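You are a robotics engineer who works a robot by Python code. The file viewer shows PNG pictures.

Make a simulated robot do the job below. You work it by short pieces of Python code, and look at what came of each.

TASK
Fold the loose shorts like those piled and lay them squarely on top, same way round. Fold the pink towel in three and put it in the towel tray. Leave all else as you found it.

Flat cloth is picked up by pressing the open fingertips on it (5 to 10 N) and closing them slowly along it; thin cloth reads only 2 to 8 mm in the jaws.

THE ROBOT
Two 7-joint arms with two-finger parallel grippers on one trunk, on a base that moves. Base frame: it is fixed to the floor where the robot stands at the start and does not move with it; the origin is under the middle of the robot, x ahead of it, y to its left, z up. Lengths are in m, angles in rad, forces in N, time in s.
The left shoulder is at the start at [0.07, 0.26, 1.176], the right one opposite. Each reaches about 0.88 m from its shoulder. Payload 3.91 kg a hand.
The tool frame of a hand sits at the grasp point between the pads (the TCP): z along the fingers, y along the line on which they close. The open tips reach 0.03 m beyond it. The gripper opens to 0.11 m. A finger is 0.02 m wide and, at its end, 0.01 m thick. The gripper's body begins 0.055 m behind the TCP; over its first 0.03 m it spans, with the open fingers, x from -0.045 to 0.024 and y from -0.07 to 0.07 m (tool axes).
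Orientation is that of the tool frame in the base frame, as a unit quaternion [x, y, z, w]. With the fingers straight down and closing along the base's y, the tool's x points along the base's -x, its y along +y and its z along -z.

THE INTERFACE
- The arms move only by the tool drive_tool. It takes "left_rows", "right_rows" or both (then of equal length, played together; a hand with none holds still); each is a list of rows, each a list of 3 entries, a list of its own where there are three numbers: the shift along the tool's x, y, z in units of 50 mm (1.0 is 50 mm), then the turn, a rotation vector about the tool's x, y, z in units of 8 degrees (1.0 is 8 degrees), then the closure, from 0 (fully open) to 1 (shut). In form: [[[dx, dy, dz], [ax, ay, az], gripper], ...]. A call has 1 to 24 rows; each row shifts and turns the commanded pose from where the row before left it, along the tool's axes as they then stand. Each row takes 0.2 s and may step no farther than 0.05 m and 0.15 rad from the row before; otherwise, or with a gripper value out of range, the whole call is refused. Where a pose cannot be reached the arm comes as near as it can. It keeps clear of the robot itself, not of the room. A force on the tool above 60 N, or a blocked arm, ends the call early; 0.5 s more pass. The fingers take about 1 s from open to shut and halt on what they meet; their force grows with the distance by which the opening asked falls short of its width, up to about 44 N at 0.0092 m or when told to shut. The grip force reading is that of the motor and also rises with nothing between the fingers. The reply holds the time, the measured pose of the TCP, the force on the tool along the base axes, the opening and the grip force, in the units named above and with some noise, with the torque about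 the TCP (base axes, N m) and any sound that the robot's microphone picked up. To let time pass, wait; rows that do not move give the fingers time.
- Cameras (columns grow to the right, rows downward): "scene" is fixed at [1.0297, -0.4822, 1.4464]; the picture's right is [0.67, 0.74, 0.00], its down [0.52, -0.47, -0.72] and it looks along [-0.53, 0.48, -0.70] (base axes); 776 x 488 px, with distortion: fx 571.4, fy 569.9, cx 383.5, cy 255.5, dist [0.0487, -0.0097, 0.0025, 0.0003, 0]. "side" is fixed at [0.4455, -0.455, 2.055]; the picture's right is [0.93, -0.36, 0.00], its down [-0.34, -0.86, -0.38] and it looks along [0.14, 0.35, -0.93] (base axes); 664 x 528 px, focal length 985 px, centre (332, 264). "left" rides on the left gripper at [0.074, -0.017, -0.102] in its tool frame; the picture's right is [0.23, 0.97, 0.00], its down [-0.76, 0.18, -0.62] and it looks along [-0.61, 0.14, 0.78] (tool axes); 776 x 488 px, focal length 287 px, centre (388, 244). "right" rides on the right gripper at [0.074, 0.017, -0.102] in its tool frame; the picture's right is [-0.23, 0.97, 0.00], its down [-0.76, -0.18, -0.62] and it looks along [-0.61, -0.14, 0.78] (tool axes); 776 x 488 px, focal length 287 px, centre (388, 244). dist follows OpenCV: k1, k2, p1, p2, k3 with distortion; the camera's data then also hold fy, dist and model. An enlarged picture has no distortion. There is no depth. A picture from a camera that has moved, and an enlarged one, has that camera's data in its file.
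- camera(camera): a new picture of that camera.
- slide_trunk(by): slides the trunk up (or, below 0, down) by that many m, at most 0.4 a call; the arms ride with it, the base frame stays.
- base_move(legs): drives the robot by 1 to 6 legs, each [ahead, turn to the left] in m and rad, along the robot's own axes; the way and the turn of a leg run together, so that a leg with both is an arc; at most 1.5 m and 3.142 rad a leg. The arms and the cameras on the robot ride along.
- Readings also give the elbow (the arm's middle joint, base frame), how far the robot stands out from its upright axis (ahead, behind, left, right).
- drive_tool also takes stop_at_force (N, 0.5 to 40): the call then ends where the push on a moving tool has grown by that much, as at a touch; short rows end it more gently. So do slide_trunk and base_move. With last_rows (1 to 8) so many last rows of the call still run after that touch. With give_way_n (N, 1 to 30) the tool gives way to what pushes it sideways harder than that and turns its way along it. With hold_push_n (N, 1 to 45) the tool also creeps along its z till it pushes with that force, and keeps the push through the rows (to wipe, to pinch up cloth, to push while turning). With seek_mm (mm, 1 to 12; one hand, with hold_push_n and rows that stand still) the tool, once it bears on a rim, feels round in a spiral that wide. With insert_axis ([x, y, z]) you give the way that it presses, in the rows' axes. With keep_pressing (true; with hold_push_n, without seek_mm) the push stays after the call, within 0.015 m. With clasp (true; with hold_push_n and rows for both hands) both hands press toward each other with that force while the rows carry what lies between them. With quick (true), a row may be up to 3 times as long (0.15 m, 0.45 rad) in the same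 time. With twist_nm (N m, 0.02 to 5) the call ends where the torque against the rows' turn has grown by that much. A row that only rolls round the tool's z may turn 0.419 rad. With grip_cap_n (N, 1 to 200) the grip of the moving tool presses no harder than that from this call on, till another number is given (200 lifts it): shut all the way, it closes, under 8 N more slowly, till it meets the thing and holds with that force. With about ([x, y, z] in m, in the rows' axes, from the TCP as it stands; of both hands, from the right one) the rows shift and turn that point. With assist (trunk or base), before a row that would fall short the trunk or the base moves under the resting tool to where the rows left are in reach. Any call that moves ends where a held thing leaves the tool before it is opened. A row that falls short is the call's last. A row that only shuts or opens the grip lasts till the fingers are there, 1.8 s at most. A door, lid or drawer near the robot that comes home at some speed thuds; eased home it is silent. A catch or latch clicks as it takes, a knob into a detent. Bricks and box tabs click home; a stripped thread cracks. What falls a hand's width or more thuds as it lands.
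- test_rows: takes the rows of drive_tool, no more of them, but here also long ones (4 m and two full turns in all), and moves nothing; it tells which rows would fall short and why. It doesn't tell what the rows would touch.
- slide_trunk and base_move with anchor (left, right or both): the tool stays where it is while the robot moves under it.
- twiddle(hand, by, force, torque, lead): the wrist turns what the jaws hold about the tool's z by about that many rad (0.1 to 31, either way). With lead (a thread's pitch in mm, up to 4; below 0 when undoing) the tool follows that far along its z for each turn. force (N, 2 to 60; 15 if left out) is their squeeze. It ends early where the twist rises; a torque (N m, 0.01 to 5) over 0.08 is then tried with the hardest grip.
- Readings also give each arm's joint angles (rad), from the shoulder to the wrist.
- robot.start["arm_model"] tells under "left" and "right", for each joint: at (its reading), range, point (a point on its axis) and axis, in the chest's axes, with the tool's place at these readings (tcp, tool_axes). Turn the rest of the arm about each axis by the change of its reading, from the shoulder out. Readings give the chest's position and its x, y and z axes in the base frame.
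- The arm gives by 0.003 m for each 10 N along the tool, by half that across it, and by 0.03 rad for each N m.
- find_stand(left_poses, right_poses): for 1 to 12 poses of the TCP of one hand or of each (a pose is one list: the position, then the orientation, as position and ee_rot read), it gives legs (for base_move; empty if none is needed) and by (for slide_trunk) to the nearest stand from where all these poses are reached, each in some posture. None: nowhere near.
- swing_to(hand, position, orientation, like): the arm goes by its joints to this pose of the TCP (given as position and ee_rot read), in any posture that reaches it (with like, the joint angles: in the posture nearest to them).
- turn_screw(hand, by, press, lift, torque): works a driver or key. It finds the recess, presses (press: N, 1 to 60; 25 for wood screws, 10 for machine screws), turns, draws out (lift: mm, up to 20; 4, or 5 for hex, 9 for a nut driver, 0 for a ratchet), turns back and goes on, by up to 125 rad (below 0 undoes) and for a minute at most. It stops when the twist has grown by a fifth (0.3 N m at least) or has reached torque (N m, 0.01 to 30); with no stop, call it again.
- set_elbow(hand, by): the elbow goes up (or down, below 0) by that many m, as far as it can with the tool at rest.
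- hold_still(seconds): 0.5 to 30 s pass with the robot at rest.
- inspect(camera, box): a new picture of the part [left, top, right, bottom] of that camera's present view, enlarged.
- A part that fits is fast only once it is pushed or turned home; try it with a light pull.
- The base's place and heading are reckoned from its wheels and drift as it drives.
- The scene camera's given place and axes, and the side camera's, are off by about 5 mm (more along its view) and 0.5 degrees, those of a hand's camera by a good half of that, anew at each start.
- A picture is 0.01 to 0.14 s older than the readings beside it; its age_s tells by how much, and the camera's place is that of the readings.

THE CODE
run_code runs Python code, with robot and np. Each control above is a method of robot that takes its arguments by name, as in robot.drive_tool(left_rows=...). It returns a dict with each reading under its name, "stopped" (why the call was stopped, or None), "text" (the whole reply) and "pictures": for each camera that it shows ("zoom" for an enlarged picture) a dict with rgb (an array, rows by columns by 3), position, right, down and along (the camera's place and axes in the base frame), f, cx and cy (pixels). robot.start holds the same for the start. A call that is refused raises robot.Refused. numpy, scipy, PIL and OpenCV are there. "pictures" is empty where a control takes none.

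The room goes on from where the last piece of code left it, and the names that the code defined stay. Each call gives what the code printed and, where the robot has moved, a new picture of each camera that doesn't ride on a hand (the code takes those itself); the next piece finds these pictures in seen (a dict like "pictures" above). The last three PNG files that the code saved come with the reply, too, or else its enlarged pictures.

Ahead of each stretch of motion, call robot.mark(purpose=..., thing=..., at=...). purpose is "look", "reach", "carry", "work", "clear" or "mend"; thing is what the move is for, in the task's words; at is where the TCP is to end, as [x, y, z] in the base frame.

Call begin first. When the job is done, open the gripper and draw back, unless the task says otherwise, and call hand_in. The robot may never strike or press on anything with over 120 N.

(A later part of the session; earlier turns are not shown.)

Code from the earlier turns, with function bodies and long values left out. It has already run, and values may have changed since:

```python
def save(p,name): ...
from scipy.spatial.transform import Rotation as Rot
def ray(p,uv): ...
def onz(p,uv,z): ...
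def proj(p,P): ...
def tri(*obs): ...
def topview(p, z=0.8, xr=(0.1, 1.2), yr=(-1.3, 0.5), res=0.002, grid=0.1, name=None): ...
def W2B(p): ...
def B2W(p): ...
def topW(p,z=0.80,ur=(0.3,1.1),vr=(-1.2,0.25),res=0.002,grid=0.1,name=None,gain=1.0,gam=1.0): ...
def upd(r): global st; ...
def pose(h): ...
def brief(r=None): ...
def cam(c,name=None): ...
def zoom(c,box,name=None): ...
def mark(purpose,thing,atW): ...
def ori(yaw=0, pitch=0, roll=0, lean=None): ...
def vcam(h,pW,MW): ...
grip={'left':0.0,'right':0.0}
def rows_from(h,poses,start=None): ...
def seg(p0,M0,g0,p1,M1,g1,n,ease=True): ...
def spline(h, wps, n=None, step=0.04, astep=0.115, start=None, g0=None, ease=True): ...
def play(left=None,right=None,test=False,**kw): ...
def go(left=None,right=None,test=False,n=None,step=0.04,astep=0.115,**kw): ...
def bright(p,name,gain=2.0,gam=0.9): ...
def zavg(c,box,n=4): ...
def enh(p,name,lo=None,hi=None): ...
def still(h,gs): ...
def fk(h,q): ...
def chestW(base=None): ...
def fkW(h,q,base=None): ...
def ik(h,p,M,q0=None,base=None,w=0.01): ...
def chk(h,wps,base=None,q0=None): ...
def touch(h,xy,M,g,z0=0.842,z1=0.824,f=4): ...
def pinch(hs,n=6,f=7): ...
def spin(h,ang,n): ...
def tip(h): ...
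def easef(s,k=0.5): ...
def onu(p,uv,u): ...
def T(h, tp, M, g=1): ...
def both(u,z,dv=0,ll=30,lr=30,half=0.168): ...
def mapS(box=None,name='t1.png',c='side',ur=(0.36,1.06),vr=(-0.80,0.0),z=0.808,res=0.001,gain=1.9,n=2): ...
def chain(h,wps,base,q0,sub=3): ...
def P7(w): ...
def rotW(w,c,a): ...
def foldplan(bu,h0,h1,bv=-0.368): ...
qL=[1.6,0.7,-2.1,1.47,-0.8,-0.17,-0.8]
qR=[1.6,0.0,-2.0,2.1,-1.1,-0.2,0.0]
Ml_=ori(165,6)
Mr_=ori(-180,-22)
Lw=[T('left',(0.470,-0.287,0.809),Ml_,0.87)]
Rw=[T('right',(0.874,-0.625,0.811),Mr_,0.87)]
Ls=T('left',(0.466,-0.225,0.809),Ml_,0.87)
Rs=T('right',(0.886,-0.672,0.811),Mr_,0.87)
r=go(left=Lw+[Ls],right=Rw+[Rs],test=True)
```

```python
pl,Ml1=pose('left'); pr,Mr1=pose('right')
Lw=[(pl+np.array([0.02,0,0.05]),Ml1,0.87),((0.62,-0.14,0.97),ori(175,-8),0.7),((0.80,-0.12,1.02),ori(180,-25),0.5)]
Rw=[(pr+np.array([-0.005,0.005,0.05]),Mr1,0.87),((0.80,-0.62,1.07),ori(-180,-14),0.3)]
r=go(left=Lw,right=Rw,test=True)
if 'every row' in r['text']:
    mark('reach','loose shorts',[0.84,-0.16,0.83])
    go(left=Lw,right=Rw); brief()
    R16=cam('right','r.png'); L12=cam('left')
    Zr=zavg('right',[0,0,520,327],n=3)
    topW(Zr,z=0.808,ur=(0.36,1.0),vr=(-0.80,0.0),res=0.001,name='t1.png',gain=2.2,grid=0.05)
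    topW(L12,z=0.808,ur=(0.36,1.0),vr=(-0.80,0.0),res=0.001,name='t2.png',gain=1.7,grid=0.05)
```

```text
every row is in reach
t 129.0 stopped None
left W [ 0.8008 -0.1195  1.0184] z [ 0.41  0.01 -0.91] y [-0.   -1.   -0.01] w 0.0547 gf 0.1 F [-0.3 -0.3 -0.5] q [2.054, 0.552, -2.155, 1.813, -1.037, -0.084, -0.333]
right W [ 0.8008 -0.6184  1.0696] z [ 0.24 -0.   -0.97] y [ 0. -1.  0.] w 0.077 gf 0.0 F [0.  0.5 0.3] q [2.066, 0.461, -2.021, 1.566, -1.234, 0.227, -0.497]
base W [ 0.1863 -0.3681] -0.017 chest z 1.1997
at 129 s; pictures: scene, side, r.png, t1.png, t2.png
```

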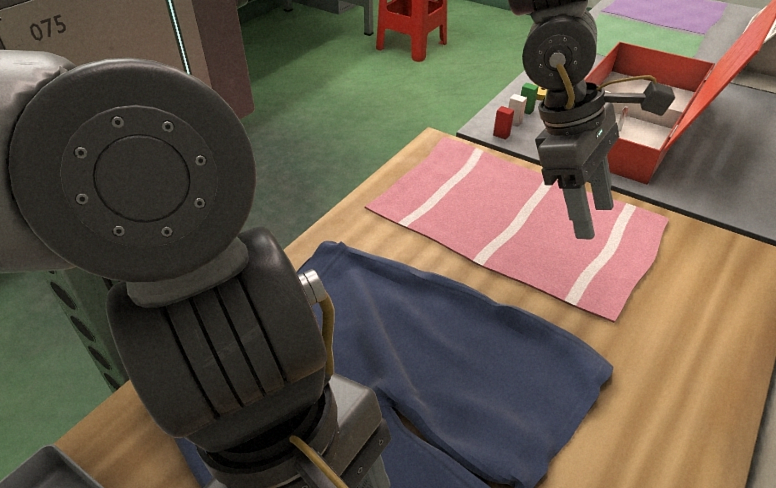

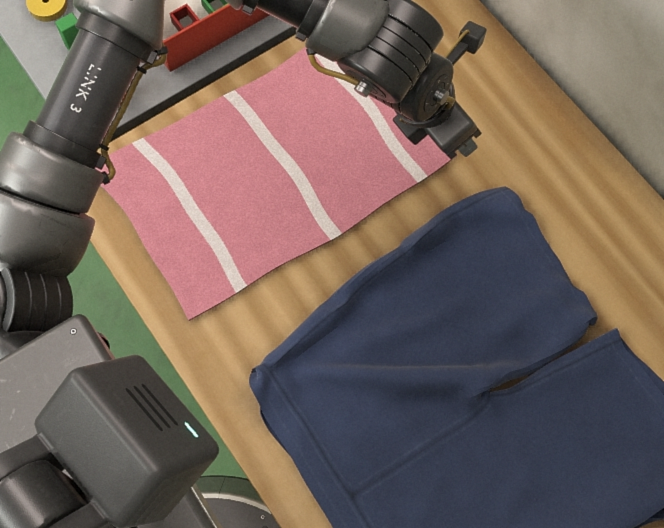

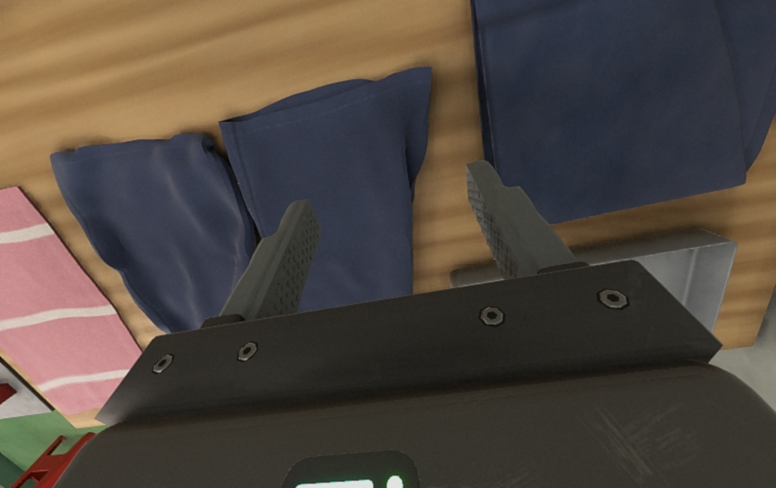

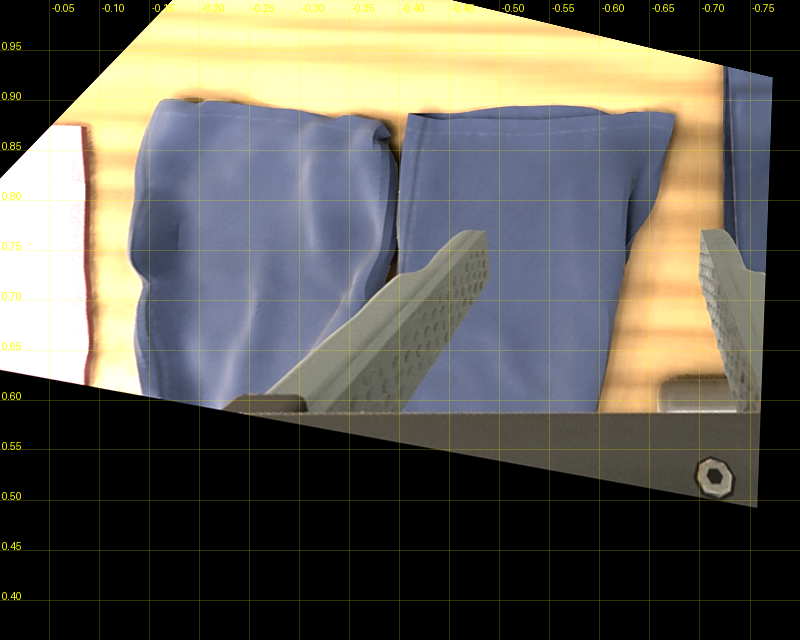

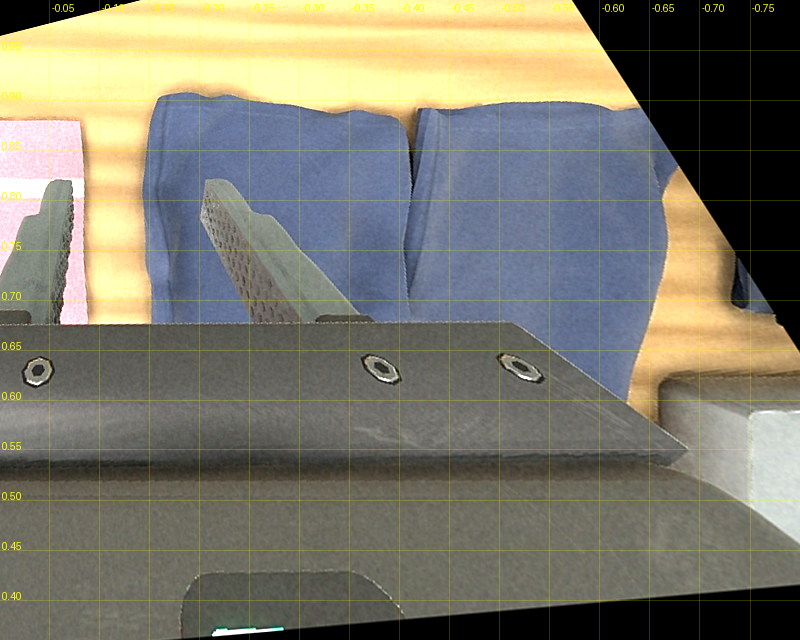

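```python
Zr=zavg('right',[330,50,490,300],n=4); enh(Zr,'z1.png')
Zs=zavg('side',[235,300,400,470],n=3); enh(Zs,'z2.png')
Zt=zavg('side',[400,170,640,400],n=3); enh(Zt,'z3.png')
```

```text
at 129 s; pictures: z1.png, z2.png, z3.png
```

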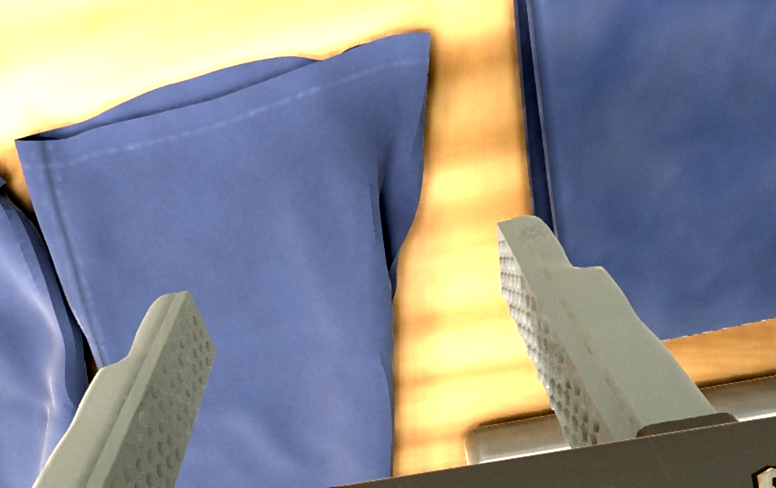

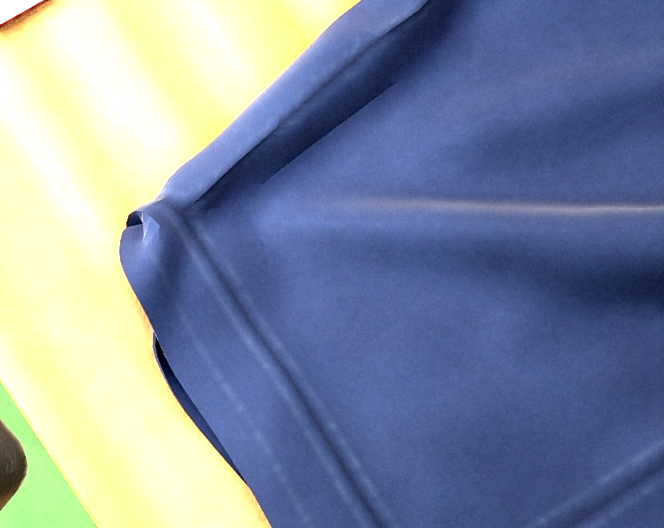

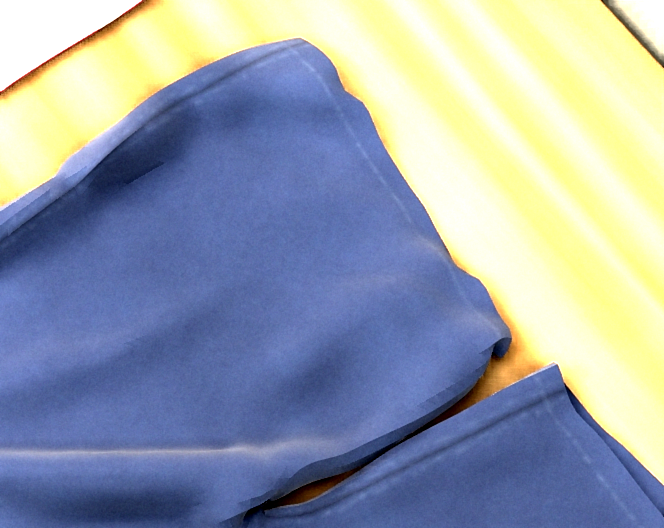

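```python
def stroke(h,d,n=6,f=4,lead=3):
    p,M=pose(h); g=grip[h]
    return play(**{h:[(p,M,g)]*lead+seg(p,M,g,p+np.array(d),M,g,n,ease=False)},hold_push_n=f)
Mr_=ori(-180,-5)
mark('reach','loose shorts',[0.77,-0.63,0.835])
go(right=[T('right',(0.778,-0.652,0.87),Mr_,0.97),T('right',(0.775,-0.648,0.822),Mr_,0.97),T('right',(0.772,-0.627,0.812),Mr_,0.97),T('right',(0.772,-0.627,0.806),Mr_,0.97)],step=0.03); brief()
R17=cam('right','r.png')
mark('work','loose shorts',[0.765,-0.672,0.835])
stroke('right',(-0.004,-0.046,0)); brief()
R18=cam('right','r2.png')
L13=cam('left'); topW(L13,z=0.808,ur=(0.56,1.0),vr=(-0.80,-0.3),res=0.001,name='t2.png',gain=1.7,grid=0.05)
```

```text
t 131.5 stopped None
left W [ 0.8011 -0.1197  1.0184] z [ 0.42  0.   -0.91] y [-0. -1. -0.] w 0.0547 gf 0.0 F [ 0.  -0.4 -0.2] q [2.053, 0.559, -2.154, 1.819, -1.03, -0.091, -0.335]
right W [ 0.7701 -0.6273  0.8353] z [ 0.09 -0.   -1.  ] y [-0. -1.  0.] w 0.0027 gf 0.1 F [-0.1  0.3  0.7] q [1.646, 0.447, -2.117, 1.48, -1.019, 0.031, -0.541]
base W [ 0.1863 -0.3681] -0.017 chest z 1.2
t 133.8 stopped None
left W [ 0.8003 -0.119   1.0187] z [ 0.42  0.   -0.91] y [-0. -1. -0.] w 0.0547 gf 0.0 F [-0.3 -0.2 -0.4] q [2.053, 0.559, -2.154, 1.819, -1.03, -0.091, -0.335]
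right W [ 0.7649 -0.6723  0.8329] z [ 0.09  0.   -1.  ] y [-0. -1. -0.] w 0.0029 gf 1.0 F [0.5 2.1 4.5] q [1.649, 0.545, -2.135, 1.492, -0.995, 0.035, -0.628]
base W [ 0.1863 -0.3681] -0.017 chest z 1.2
at 134 s; pictures: scene, side, r.png, r2.png, t2.png
```

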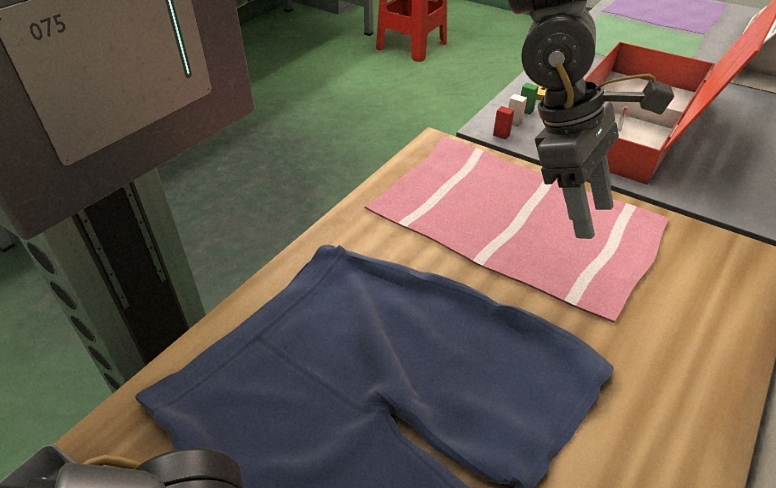

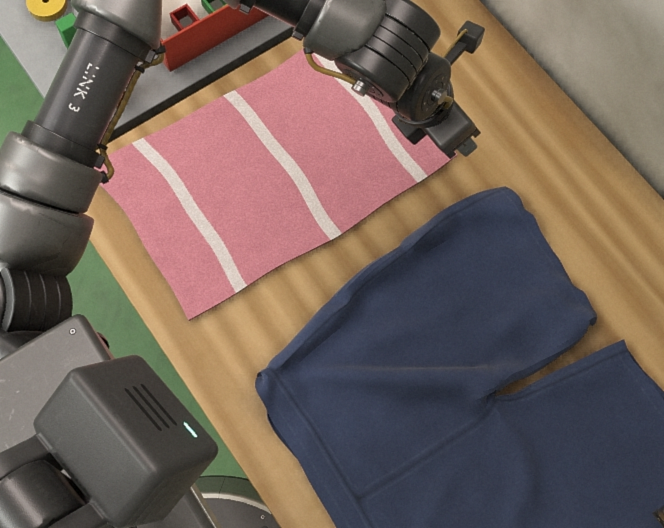

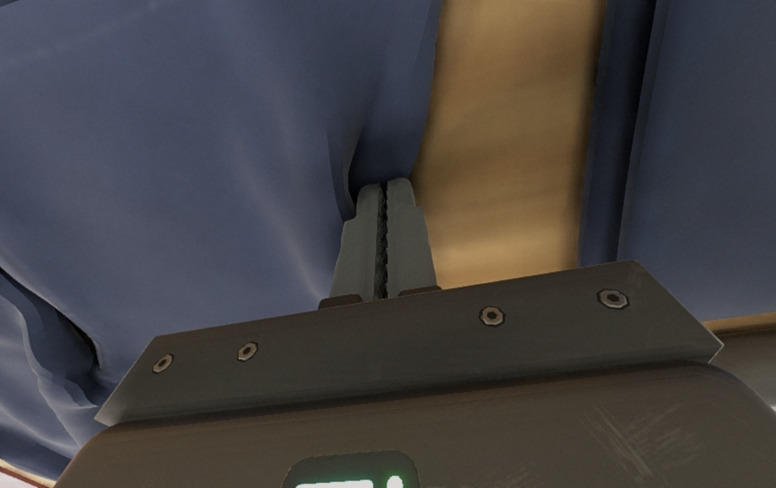

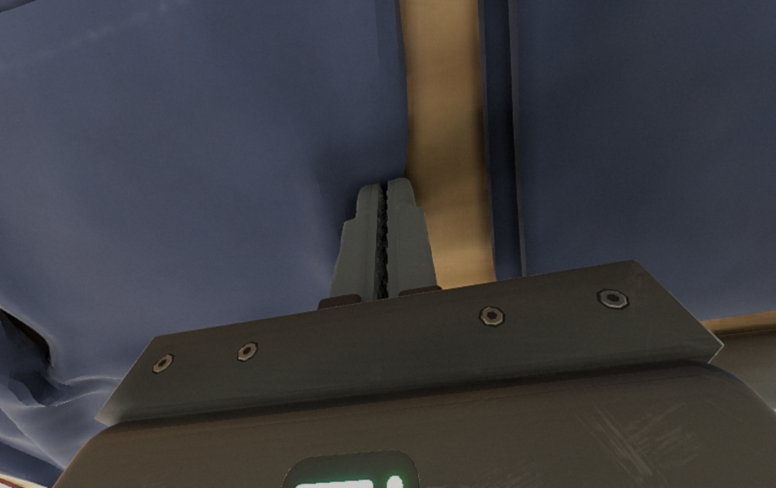

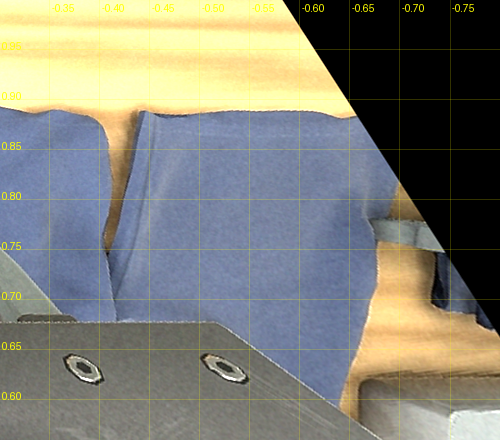

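```python
pr,Mr1=pose('right')
mark('reach','loose shorts',[0.455,-0.22,0.835])
go(right=[(pr+np.array([-0.003,0.002,0.05]),Mr1,0.9),((0.68,-0.62,1.05),ori(-180,-8),0.35)]); brief()
R19=cam('right','r.png')
Zr=zavg('right',[0,0,520,327],n=3)
topW(Zr,z=0.808,ur=(0.36,1.0),vr=(-0.80,0.0),res=0.001,name='t1.png',gain=2.2,grid=0.05)
L13=cam('left'); topW(L13,z=0.808,ur=(0.56,1.0),vr=(-0.80,-0.0),res=0.001,name='t2.png',gain=1.7,grid=0.05)
```

```text
t 135.7 stopped None
left W [ 0.801  -0.1196  1.0184] z [ 0.42  0.   -0.91] y [-0. -1. -0.] w 0.0547 gf 0.0 F [-0.4 -0.5 -0.1] q [2.053, 0.559, -2.154, 1.819, -1.03, -0.091, -0.335]
right W [ 0.6811 -0.6206  1.0482] z [ 0.14 -0.   -0.99] y [-0. -1.  0.] w 0.0715 gf 0.1 F [0.2 0.5 0.2] q [2.131, 0.595, -2.012, 2.04, -1.241, 0.222, -0.183]
base W [ 0.1863 -0.3681] -0.017 chest z 1.2
at 136 s; pictures: scene, side, r.png, t1.png, t2.png
```

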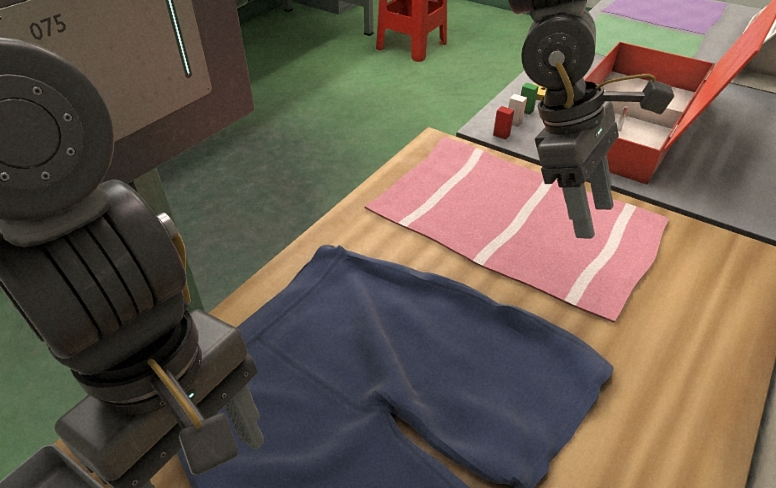

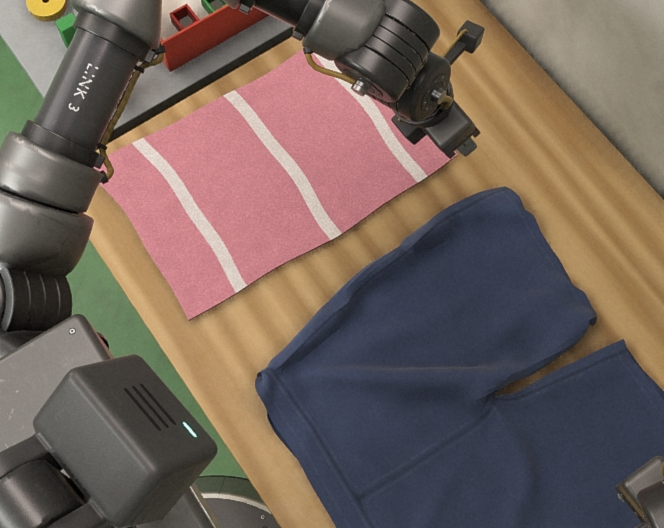

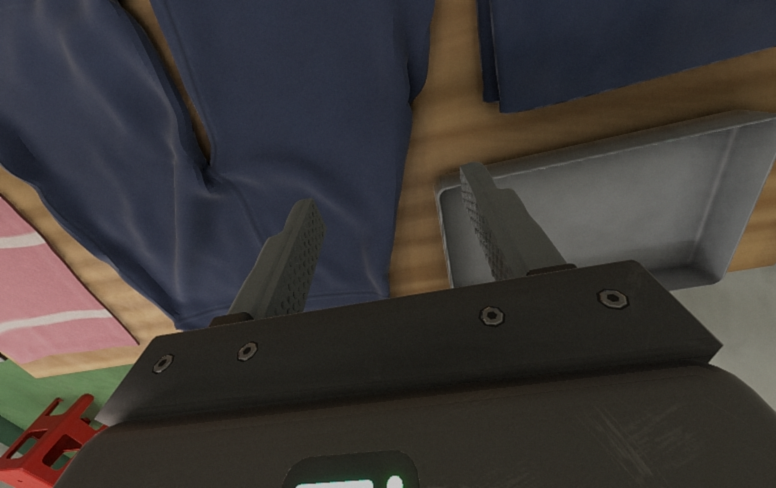

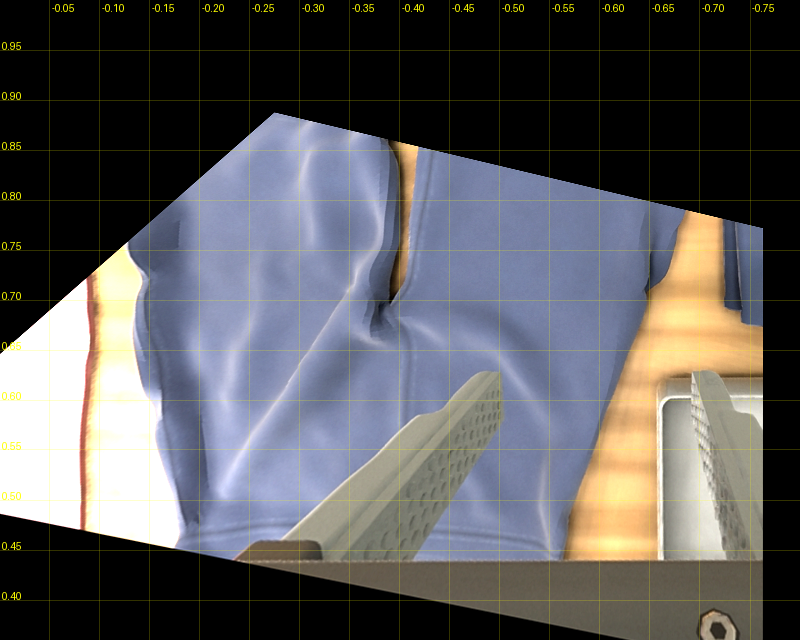

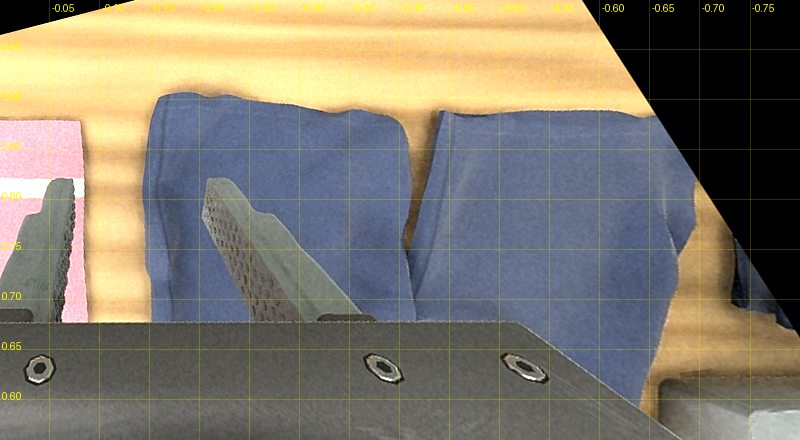

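```python
Mr_=ori(-180,-3); Ml_=ori(180,-3)
Rw=[T('right',(0.728,-0.672,0.87),Mr_,0.97),T('right',(0.726,-0.668,0.822),Mr_,0.97),T('right',(0.723,-0.645,0.812),Mr_,0.97),T('right',(0.723,-0.645,0.806),Mr_,0.97)]
Lw=[T('left',(0.71,-0.16,0.875),Ml_,0.97),T('left',(0.70,-0.165,0.83),Ml_,0.97),T('left',(0.70,-0.165,0.806),Ml_,0.97)]
mark('reach','loose shorts',Rw[-1][0])
go(left=Lw,right=Rw,step=0.03); brief()
mark('work','loose shorts',[0.715,-0.68,0.835])
pl,Ml1=pose('left'); pr,Mr1=pose('right')
PL=[(pl,Ml1,0.97)]*3+seg(pl,Ml1,0.97,pl+np.array([-0.003,0.035,0]),Ml1,0.97,6,ease=False)
PR=[(pr,Mr1,0.97)]*3+seg(pr,Mr1,0.97,pr+np.array([-0.008,-0.034,0]),Mr1,0.97,6,ease=False)
play(left=PL,right=PR,hold_push_n=4); brief()
R20=cam('right','r.png'); L14=cam('left','l.png')
```

```text
t 138.4 stopped None
left W [ 0.6985 -0.1641  0.8355] z [ 0.05  0.   -1.  ] y [ 0. -1. -0.] w 0.0034 gf 0.1 F [ 0.1 -0.2  0.1] q [1.679, 0.449, -2.143, 1.798, -1.026, -0.07, -0.236]
right W [ 0.7212 -0.6455  0.8358] z [ 0.05  0.   -1.  ] y [-0. -1. -0.] w 0.0034 gf 0.0 F [0.  0.2 0.6] q [1.682, 0.534, -2.159, 1.672, -1.012, 0.002, -0.468]
base W [ 0.1863 -0.3681] -0.017 chest z 1.2
t 140.7 stopped None
left W [ 0.6955 -0.1303  0.8334] z [ 0.05 -0.   -1.  ] y [ 0. -1.  0.] w 0.0034 gf 0.3 F [ 0.4 -2.2  2.7] q [1.682, 0.532, -2.161, 1.819, -1.014, -0.082, -0.304]
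right W [ 0.7132 -0.6788  0.8324] z [ 0.05  0.   -1.  ] y [ 0. -1. -0.] w 0.0035 gf 1.0 F [0.1 2.2 3.2] q [1.682, 0.616, -2.175, 1.691, -0.998, -0.01, -0.532]
base W [ 0.1863 -0.3681] -0.017 chest z 1.2
at 141 s; pictures: scene, side, r.png, l.png
```

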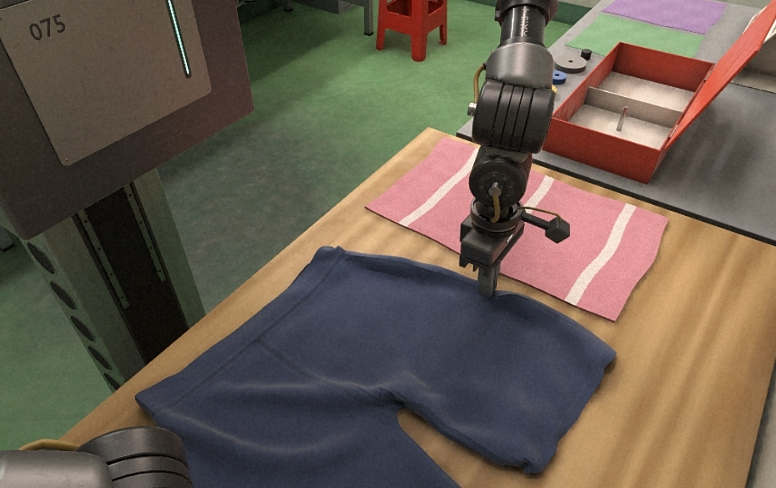

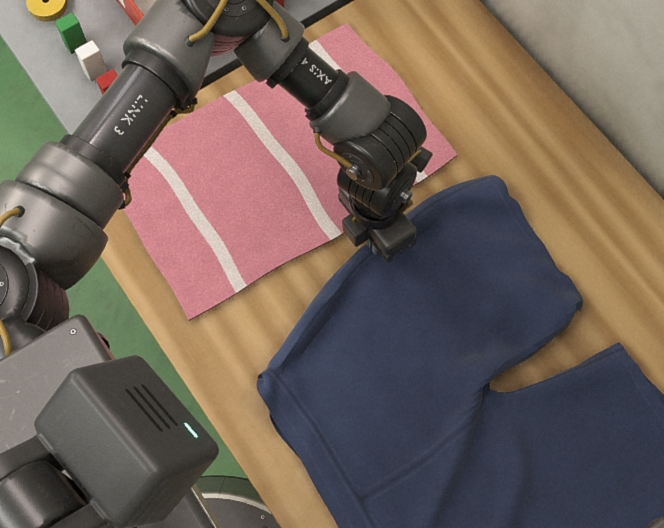

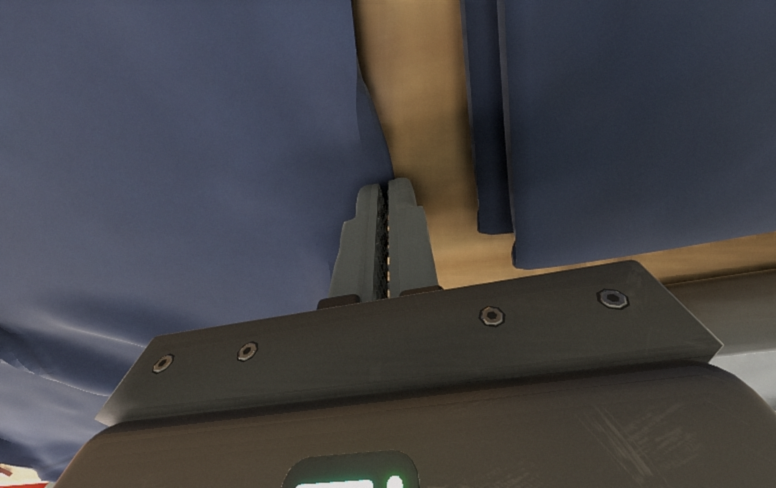

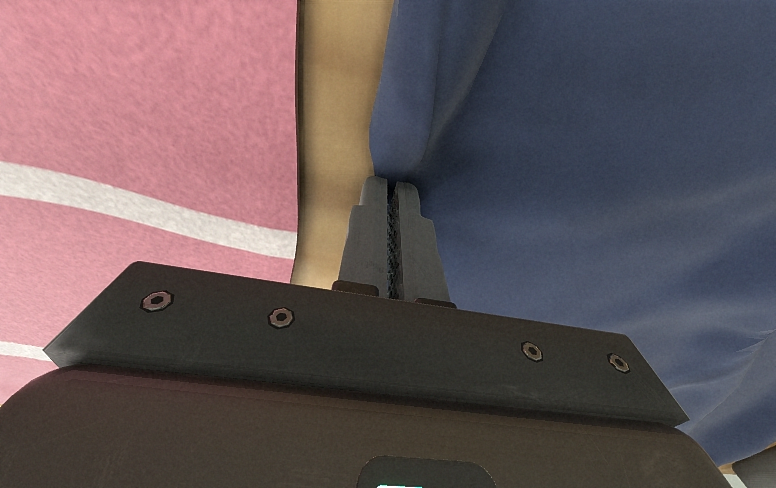

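```python
pl,Ml1=pose('left'); pr,Mr1=pose('right')
c=(0.1863,-0.3681)
tL=rotW(T('left',(0.84,-0.135,0.95),ori(180,-28),0.5),c,-0.267)
Lw=[(pl+np.array([0.005,-0.003,0.05]),Ml1,0.9),tL]
Rw=[(pr+np.array([-0.003,0.003,0.05]),Mr1,0.9),((0.70,-0.60,1.09),ori(-180,-16),0.3)]
r=go(left=Lw,right=Rw,test=True)
if 'every row' in r['text']:
    mark('reach','loose shorts',[0.455,-0.21,0.835])
    go(left=Lw,right=Rw); brief()
    R21=cam('right','r.png')
    Zr=zavg('right',[0,0,520,327],n=3)
    topW(Zr,z=0.81,ur=(0.36,1.0),vr=(-0.80,0.0),res=0.001,name='t1.png',gain=2.2,grid=0.05)
    L15=cam('left'); topW(L15,z=0.81,ur=(0.56,1.0),vr=(-0.80,-0.0),res=0.001,name='t2.png',gain=1.7,grid=0.05)
```

```text
every row is in reach
t 143.3 stopped None
left W [ 0.865  -0.3122  0.9736] z [ 0.45 -0.12 -0.88] y [-0.26 -0.97 -0.01] w 0.0552 gf 0.1 F [ 0.1 -0.1 -0.2] q [1.826, 0.143, -2.032, 1.382, -0.944, -0.093, -0.545]
right W [ 0.6992 -0.5995  1.0883] z [ 0.28 -0.   -0.96] y [-0. -1.  0.] w 0.0774 gf 0.0 F [0.1 0.7 0.1] q [2.229, 0.543, -2.025, 2.056, -1.199, 0.168, -0.117]
base W [ 0.1863 -0.3681] -0.017 chest z 1.2006
at 143 s; pictures: scene, side, r.png, t1.png, t2.png
```

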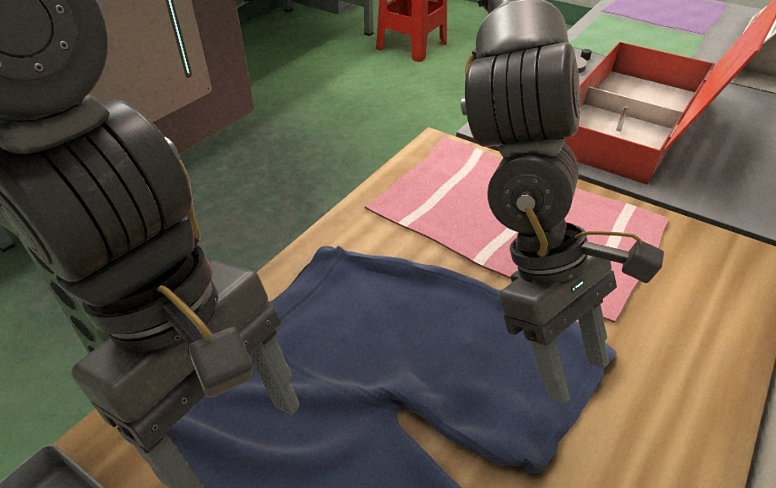

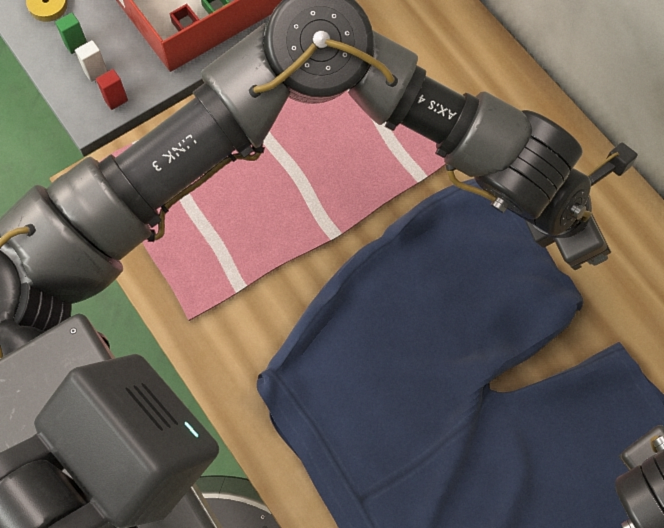

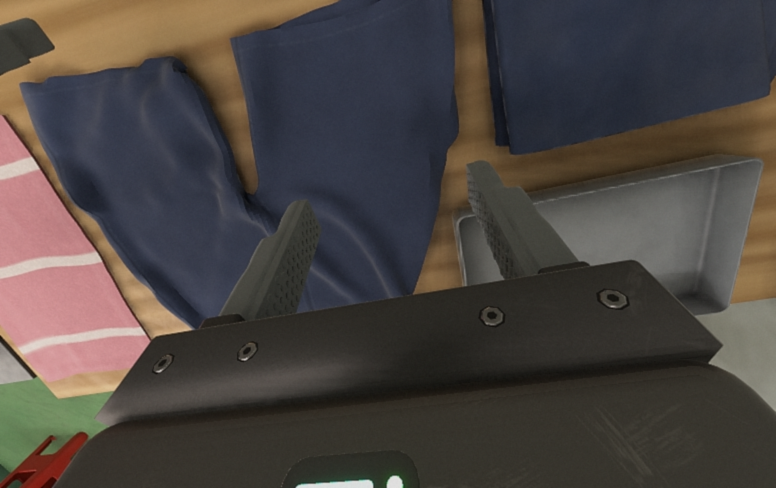

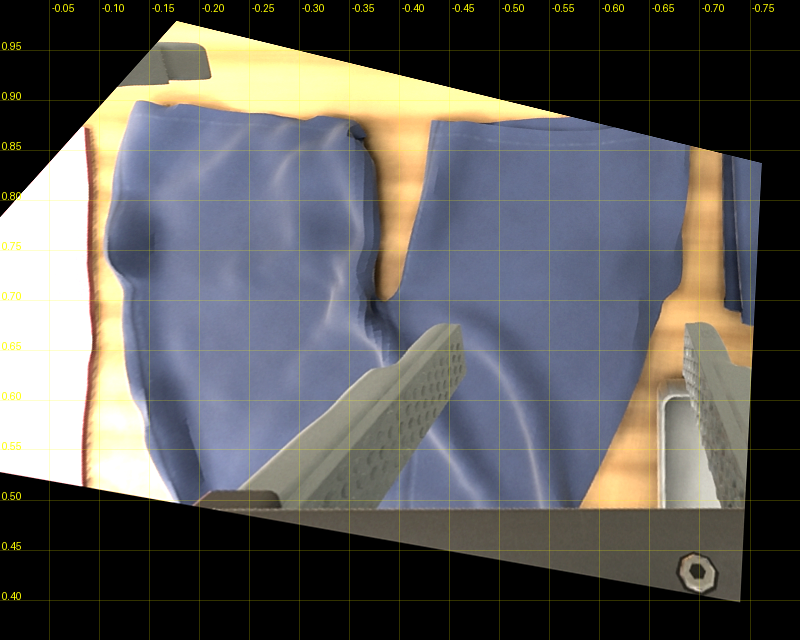

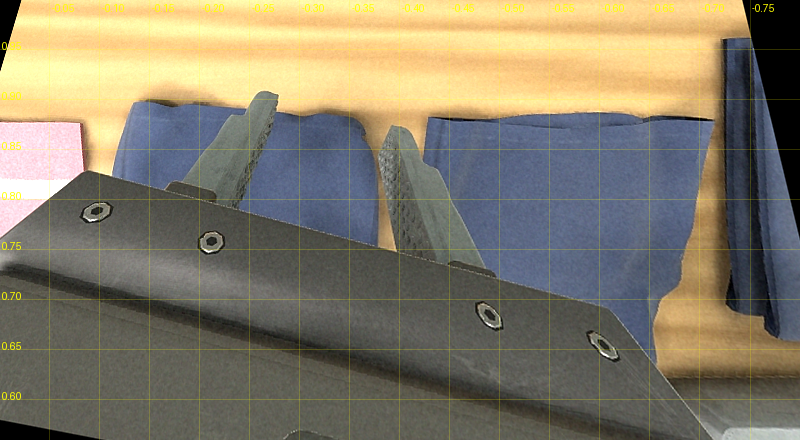

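```python
upd(robot.base_move(legs=[[0,0.267]])); brief()
Ml_=ori(180,-28); Mr_=ori(180,0)
Lw=[T('left',(0.87,-0.15,0.875),Ml_,0.53)]
Rw=[((0.53,-0.30,1.0),ori(180,-3),0.45),T('right',(0.465,-0.205,0.875),Mr_,0.53)]
chk('left',Lw); chk('right',Rw)
r=go(left=Lw+[T('left',(0.87,-0.15,0.805),Ml_,0.53)],right=Rw+[T('right',(0.465,-0.205,0.803),Mr_,0.53)],test=True)
if 'every row' in r['text']:
    go(left=Lw,right=Rw); brief()
    R22=cam('right'); L16=cam('left')
    Zl=zavg('left',[230,20,570,280],n=2); Zr=zavg('right',[220,20,560,280],n=2)
    topW(Zl,z=0.812,ur=(0.78,0.94),vr=(-0.28,-0.06),res=0.0003,name='t1.png',gain=1.7,grid=0.02)
    topW(Zr,z=0.815,ur=(0.40,0.56),vr=(-0.32,-0.10),res=0.0003,name='t2.png',gain=2.2,grid=0.02)
```

```text
t 144.7 stopped None
left W [ 0.829  -0.1446  0.9734] z [ 0.47 -0.   -0.88] y [-0.01 -1.   -0.  ] w 0.0552 gf 0.0 F [-0.2 -0.5 -0.8] q [1.826, 0.145, -2.03, 1.384, -0.944, -0.094, -0.545]
right W [ 0.7412 -0.4648  1.0878] z [ 0.27  0.07 -0.96] y [ 0.25 -0.97  0.  ] w 0.0774 gf 0.1 F [-0.1  0.5  0. ] q [2.227, 0.545, -2.023, 2.056, -1.201, 0.166, -0.119]
base W [ 0.1887 -0.3649] 0.237 chest z 1.2006
left [ 0.856 -0.15   0.901] q [ 1.68  0.06 -2.09  1.18 -0.83 -0.1  -0.63] err 0.000 0.00 elbow [ 0.56 -0.02  1.23]
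right [ 0.53 -0.3   1.  ] q [ 2.05 -0.05 -1.83  2.2  -1.11  0.2   0.9 ] err 0.000 0.00 elbow [ 0.63 -0.48  1.37]
right [ 0.465 -0.205  0.905] q [ 1.74 -0.35 -1.83  1.89 -1.22  0.05  0.89] err 0.000 0.00 elbow [ 0.61 -0.37  1.25]
every row is in reach
t 147.8 stopped None
left W [ 0.8561 -0.1486  0.9018] z [ 0.47 -0.   -0.88] y [-0. -1.  0.] w 0.0522 gf 0.1 F [ 0.3 -0.3 -0.2] q [1.677, 0.066, -2.082, 1.176, -0.841, -0.105, -0.635]
right W [ 0.4643 -0.2037  0.9049] z [ 0.01 -0.   -1.  ] y [ 0. -1.  0.] w 0.0533 gf 0.0 F [0.1 0.2 0.2] q [1.85, -0.386, -1.929, 1.904, -1.058, 0.098, 0.93]
base W [ 0.1887 -0.3649] 0.237 chest z 1.2003
at 148 s; pictures: scene, side, t1.png, t2.png
```

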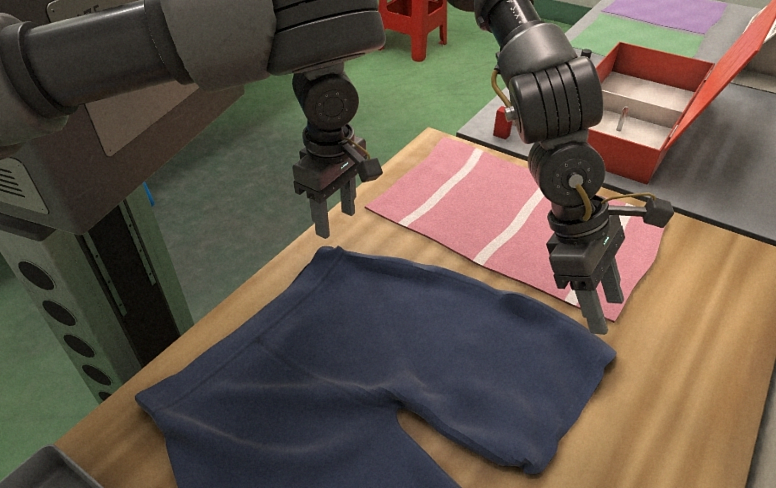

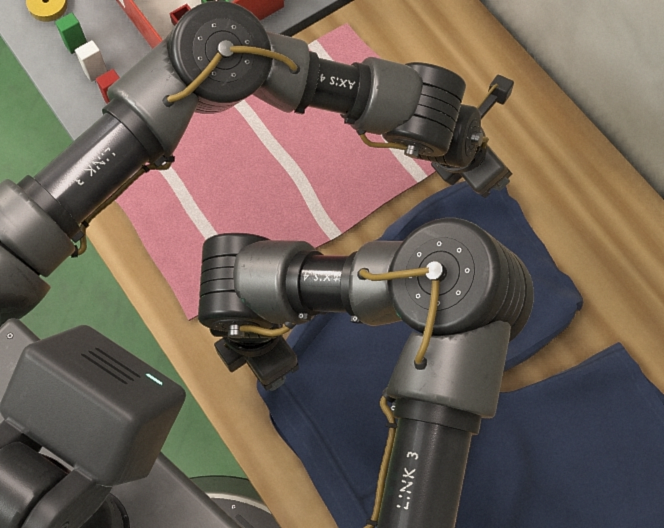

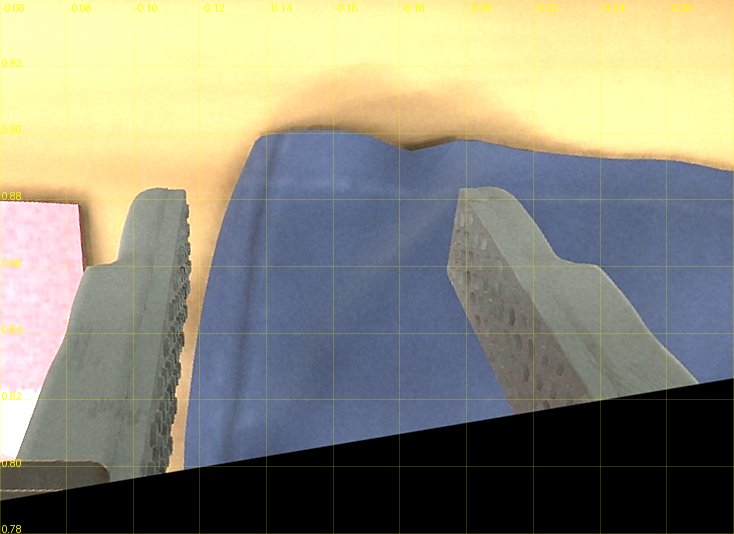

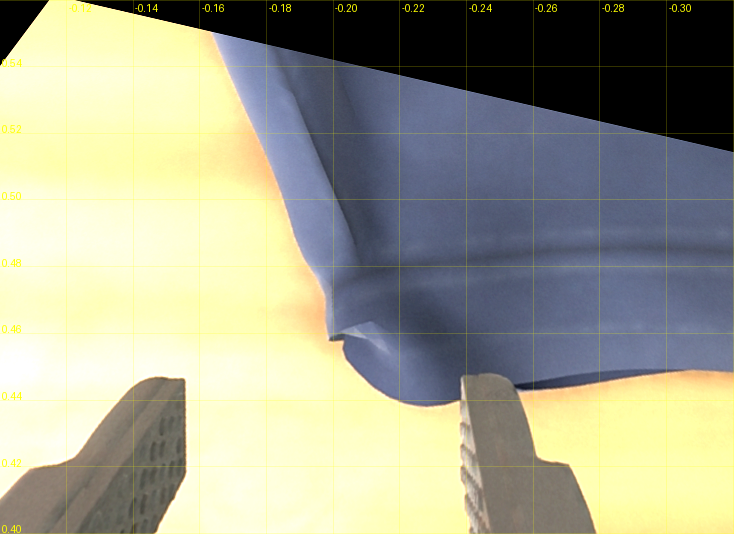

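```python
Z=zavg('right',[320,110,460,215],n=4); enh(Z,'z1.png')
Z=zavg('scene',[280,215,400,295],n=4); enh(Z,'z2.png')
Z=zavg('scene',[110,350,230,440],n=4); enh(Z,'z3.png')
```

```text
at 148 s; pictures: z1.png, z2.png, z3.png
```

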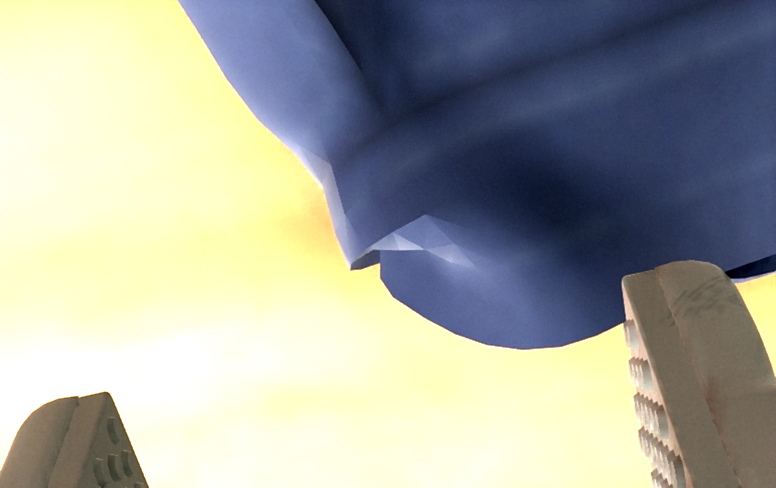

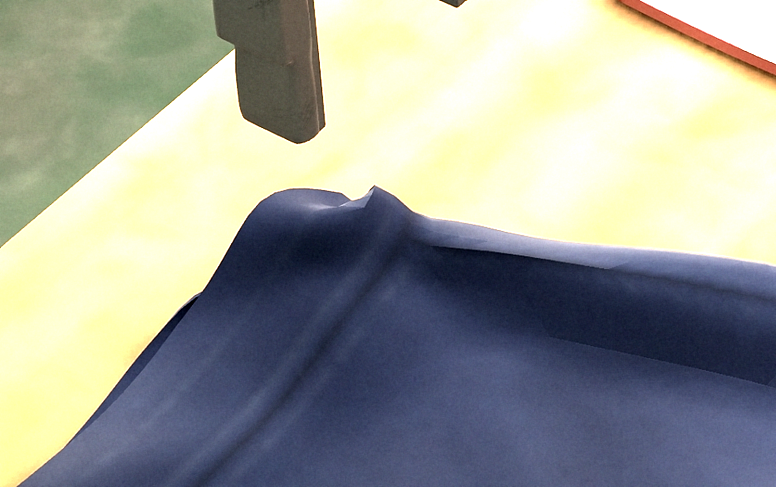

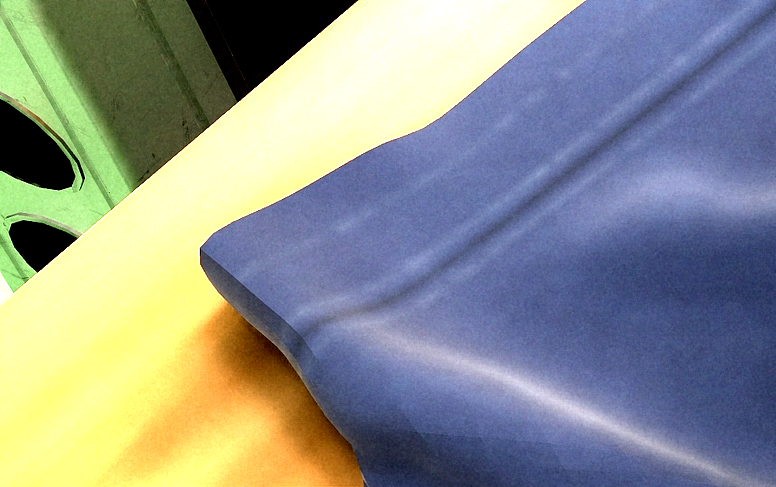

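```python
Lw=[T('left',(0.875,-0.143,0.835),Ml_,0.54),T('left',(0.875,-0.143,0.8085),Ml_,0.54)]
Rw=[T('right',(0.475,-0.211,0.84),Mr_,0.51),T('right',(0.475,-0.212,0.805),Mr_,0.51)]
go(left=Lw,right=Rw,step=0.018); brief()
r=upd(robot.drive_tool(left_rows=still('left',[0.54,0.54,0.54,0.62,0.70,0.78,0.86,1,1,1]),right_rows=still('right',[0.51,0.51,0.51,0.60,0.69,0.78,0.86,1,1,1]),hold_push_n=5.5)); grip['left']=grip['right']=1.0
brief()
Z=zavg('left',[280,90,500,260],n=2); enh(Z,'z1.png')
Z=zavg('right',[280,90,500,260],n=2); enh(Z,'z2.png')
```

```text
t 149.3 stopped None
left W [ 0.8604 -0.1428  0.8349] z [ 0.47 -0.   -0.88] y [-0. -1.  0.] w 0.0521 gf 0.1 F [ 0.  -0.3  0.6] q [1.55, 0.038, -2.131, 1.051, -0.74, -0.124, -0.702]
right W [ 0.475  -0.2125  0.8352] z [-0.01  0.   -1.  ] y [ 0. -1. -0.] w 0.0533 gf 0.1 F [0.3 0.2 0.4] q [1.59, -0.337, -1.969, 1.813, -1.168, -0.075, 0.794]
base W [ 0.1887 -0.3649] 0.237 chest z 1.2002
t 162.0 stopped None
left W [ 0.8624 -0.1437  0.8342] z [ 0.47 -0.   -0.88] y [-0. -1.  0.] w 0.0029 gf 17.2 F [-0.1 -0.2  6.7] q [1.545, 0.033, -2.131, 1.035, -0.737, -0.122, -0.712]
right W [ 0.4748 -0.2125  0.8334] z [-0.01  0.   -1.  ] y [-0.01 -1.   -0.  ] w 0.0074 gf 10.8 F [-0.4 -1.   5.7] q [1.585, -0.339, -1.972, 1.806, -1.168, -0.077, 0.798]
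base W [ 0.1887 -0.3649] 0.235 chest z 1.2002
at 162 s; pictures: scene, side, z1.png, z2.png
```

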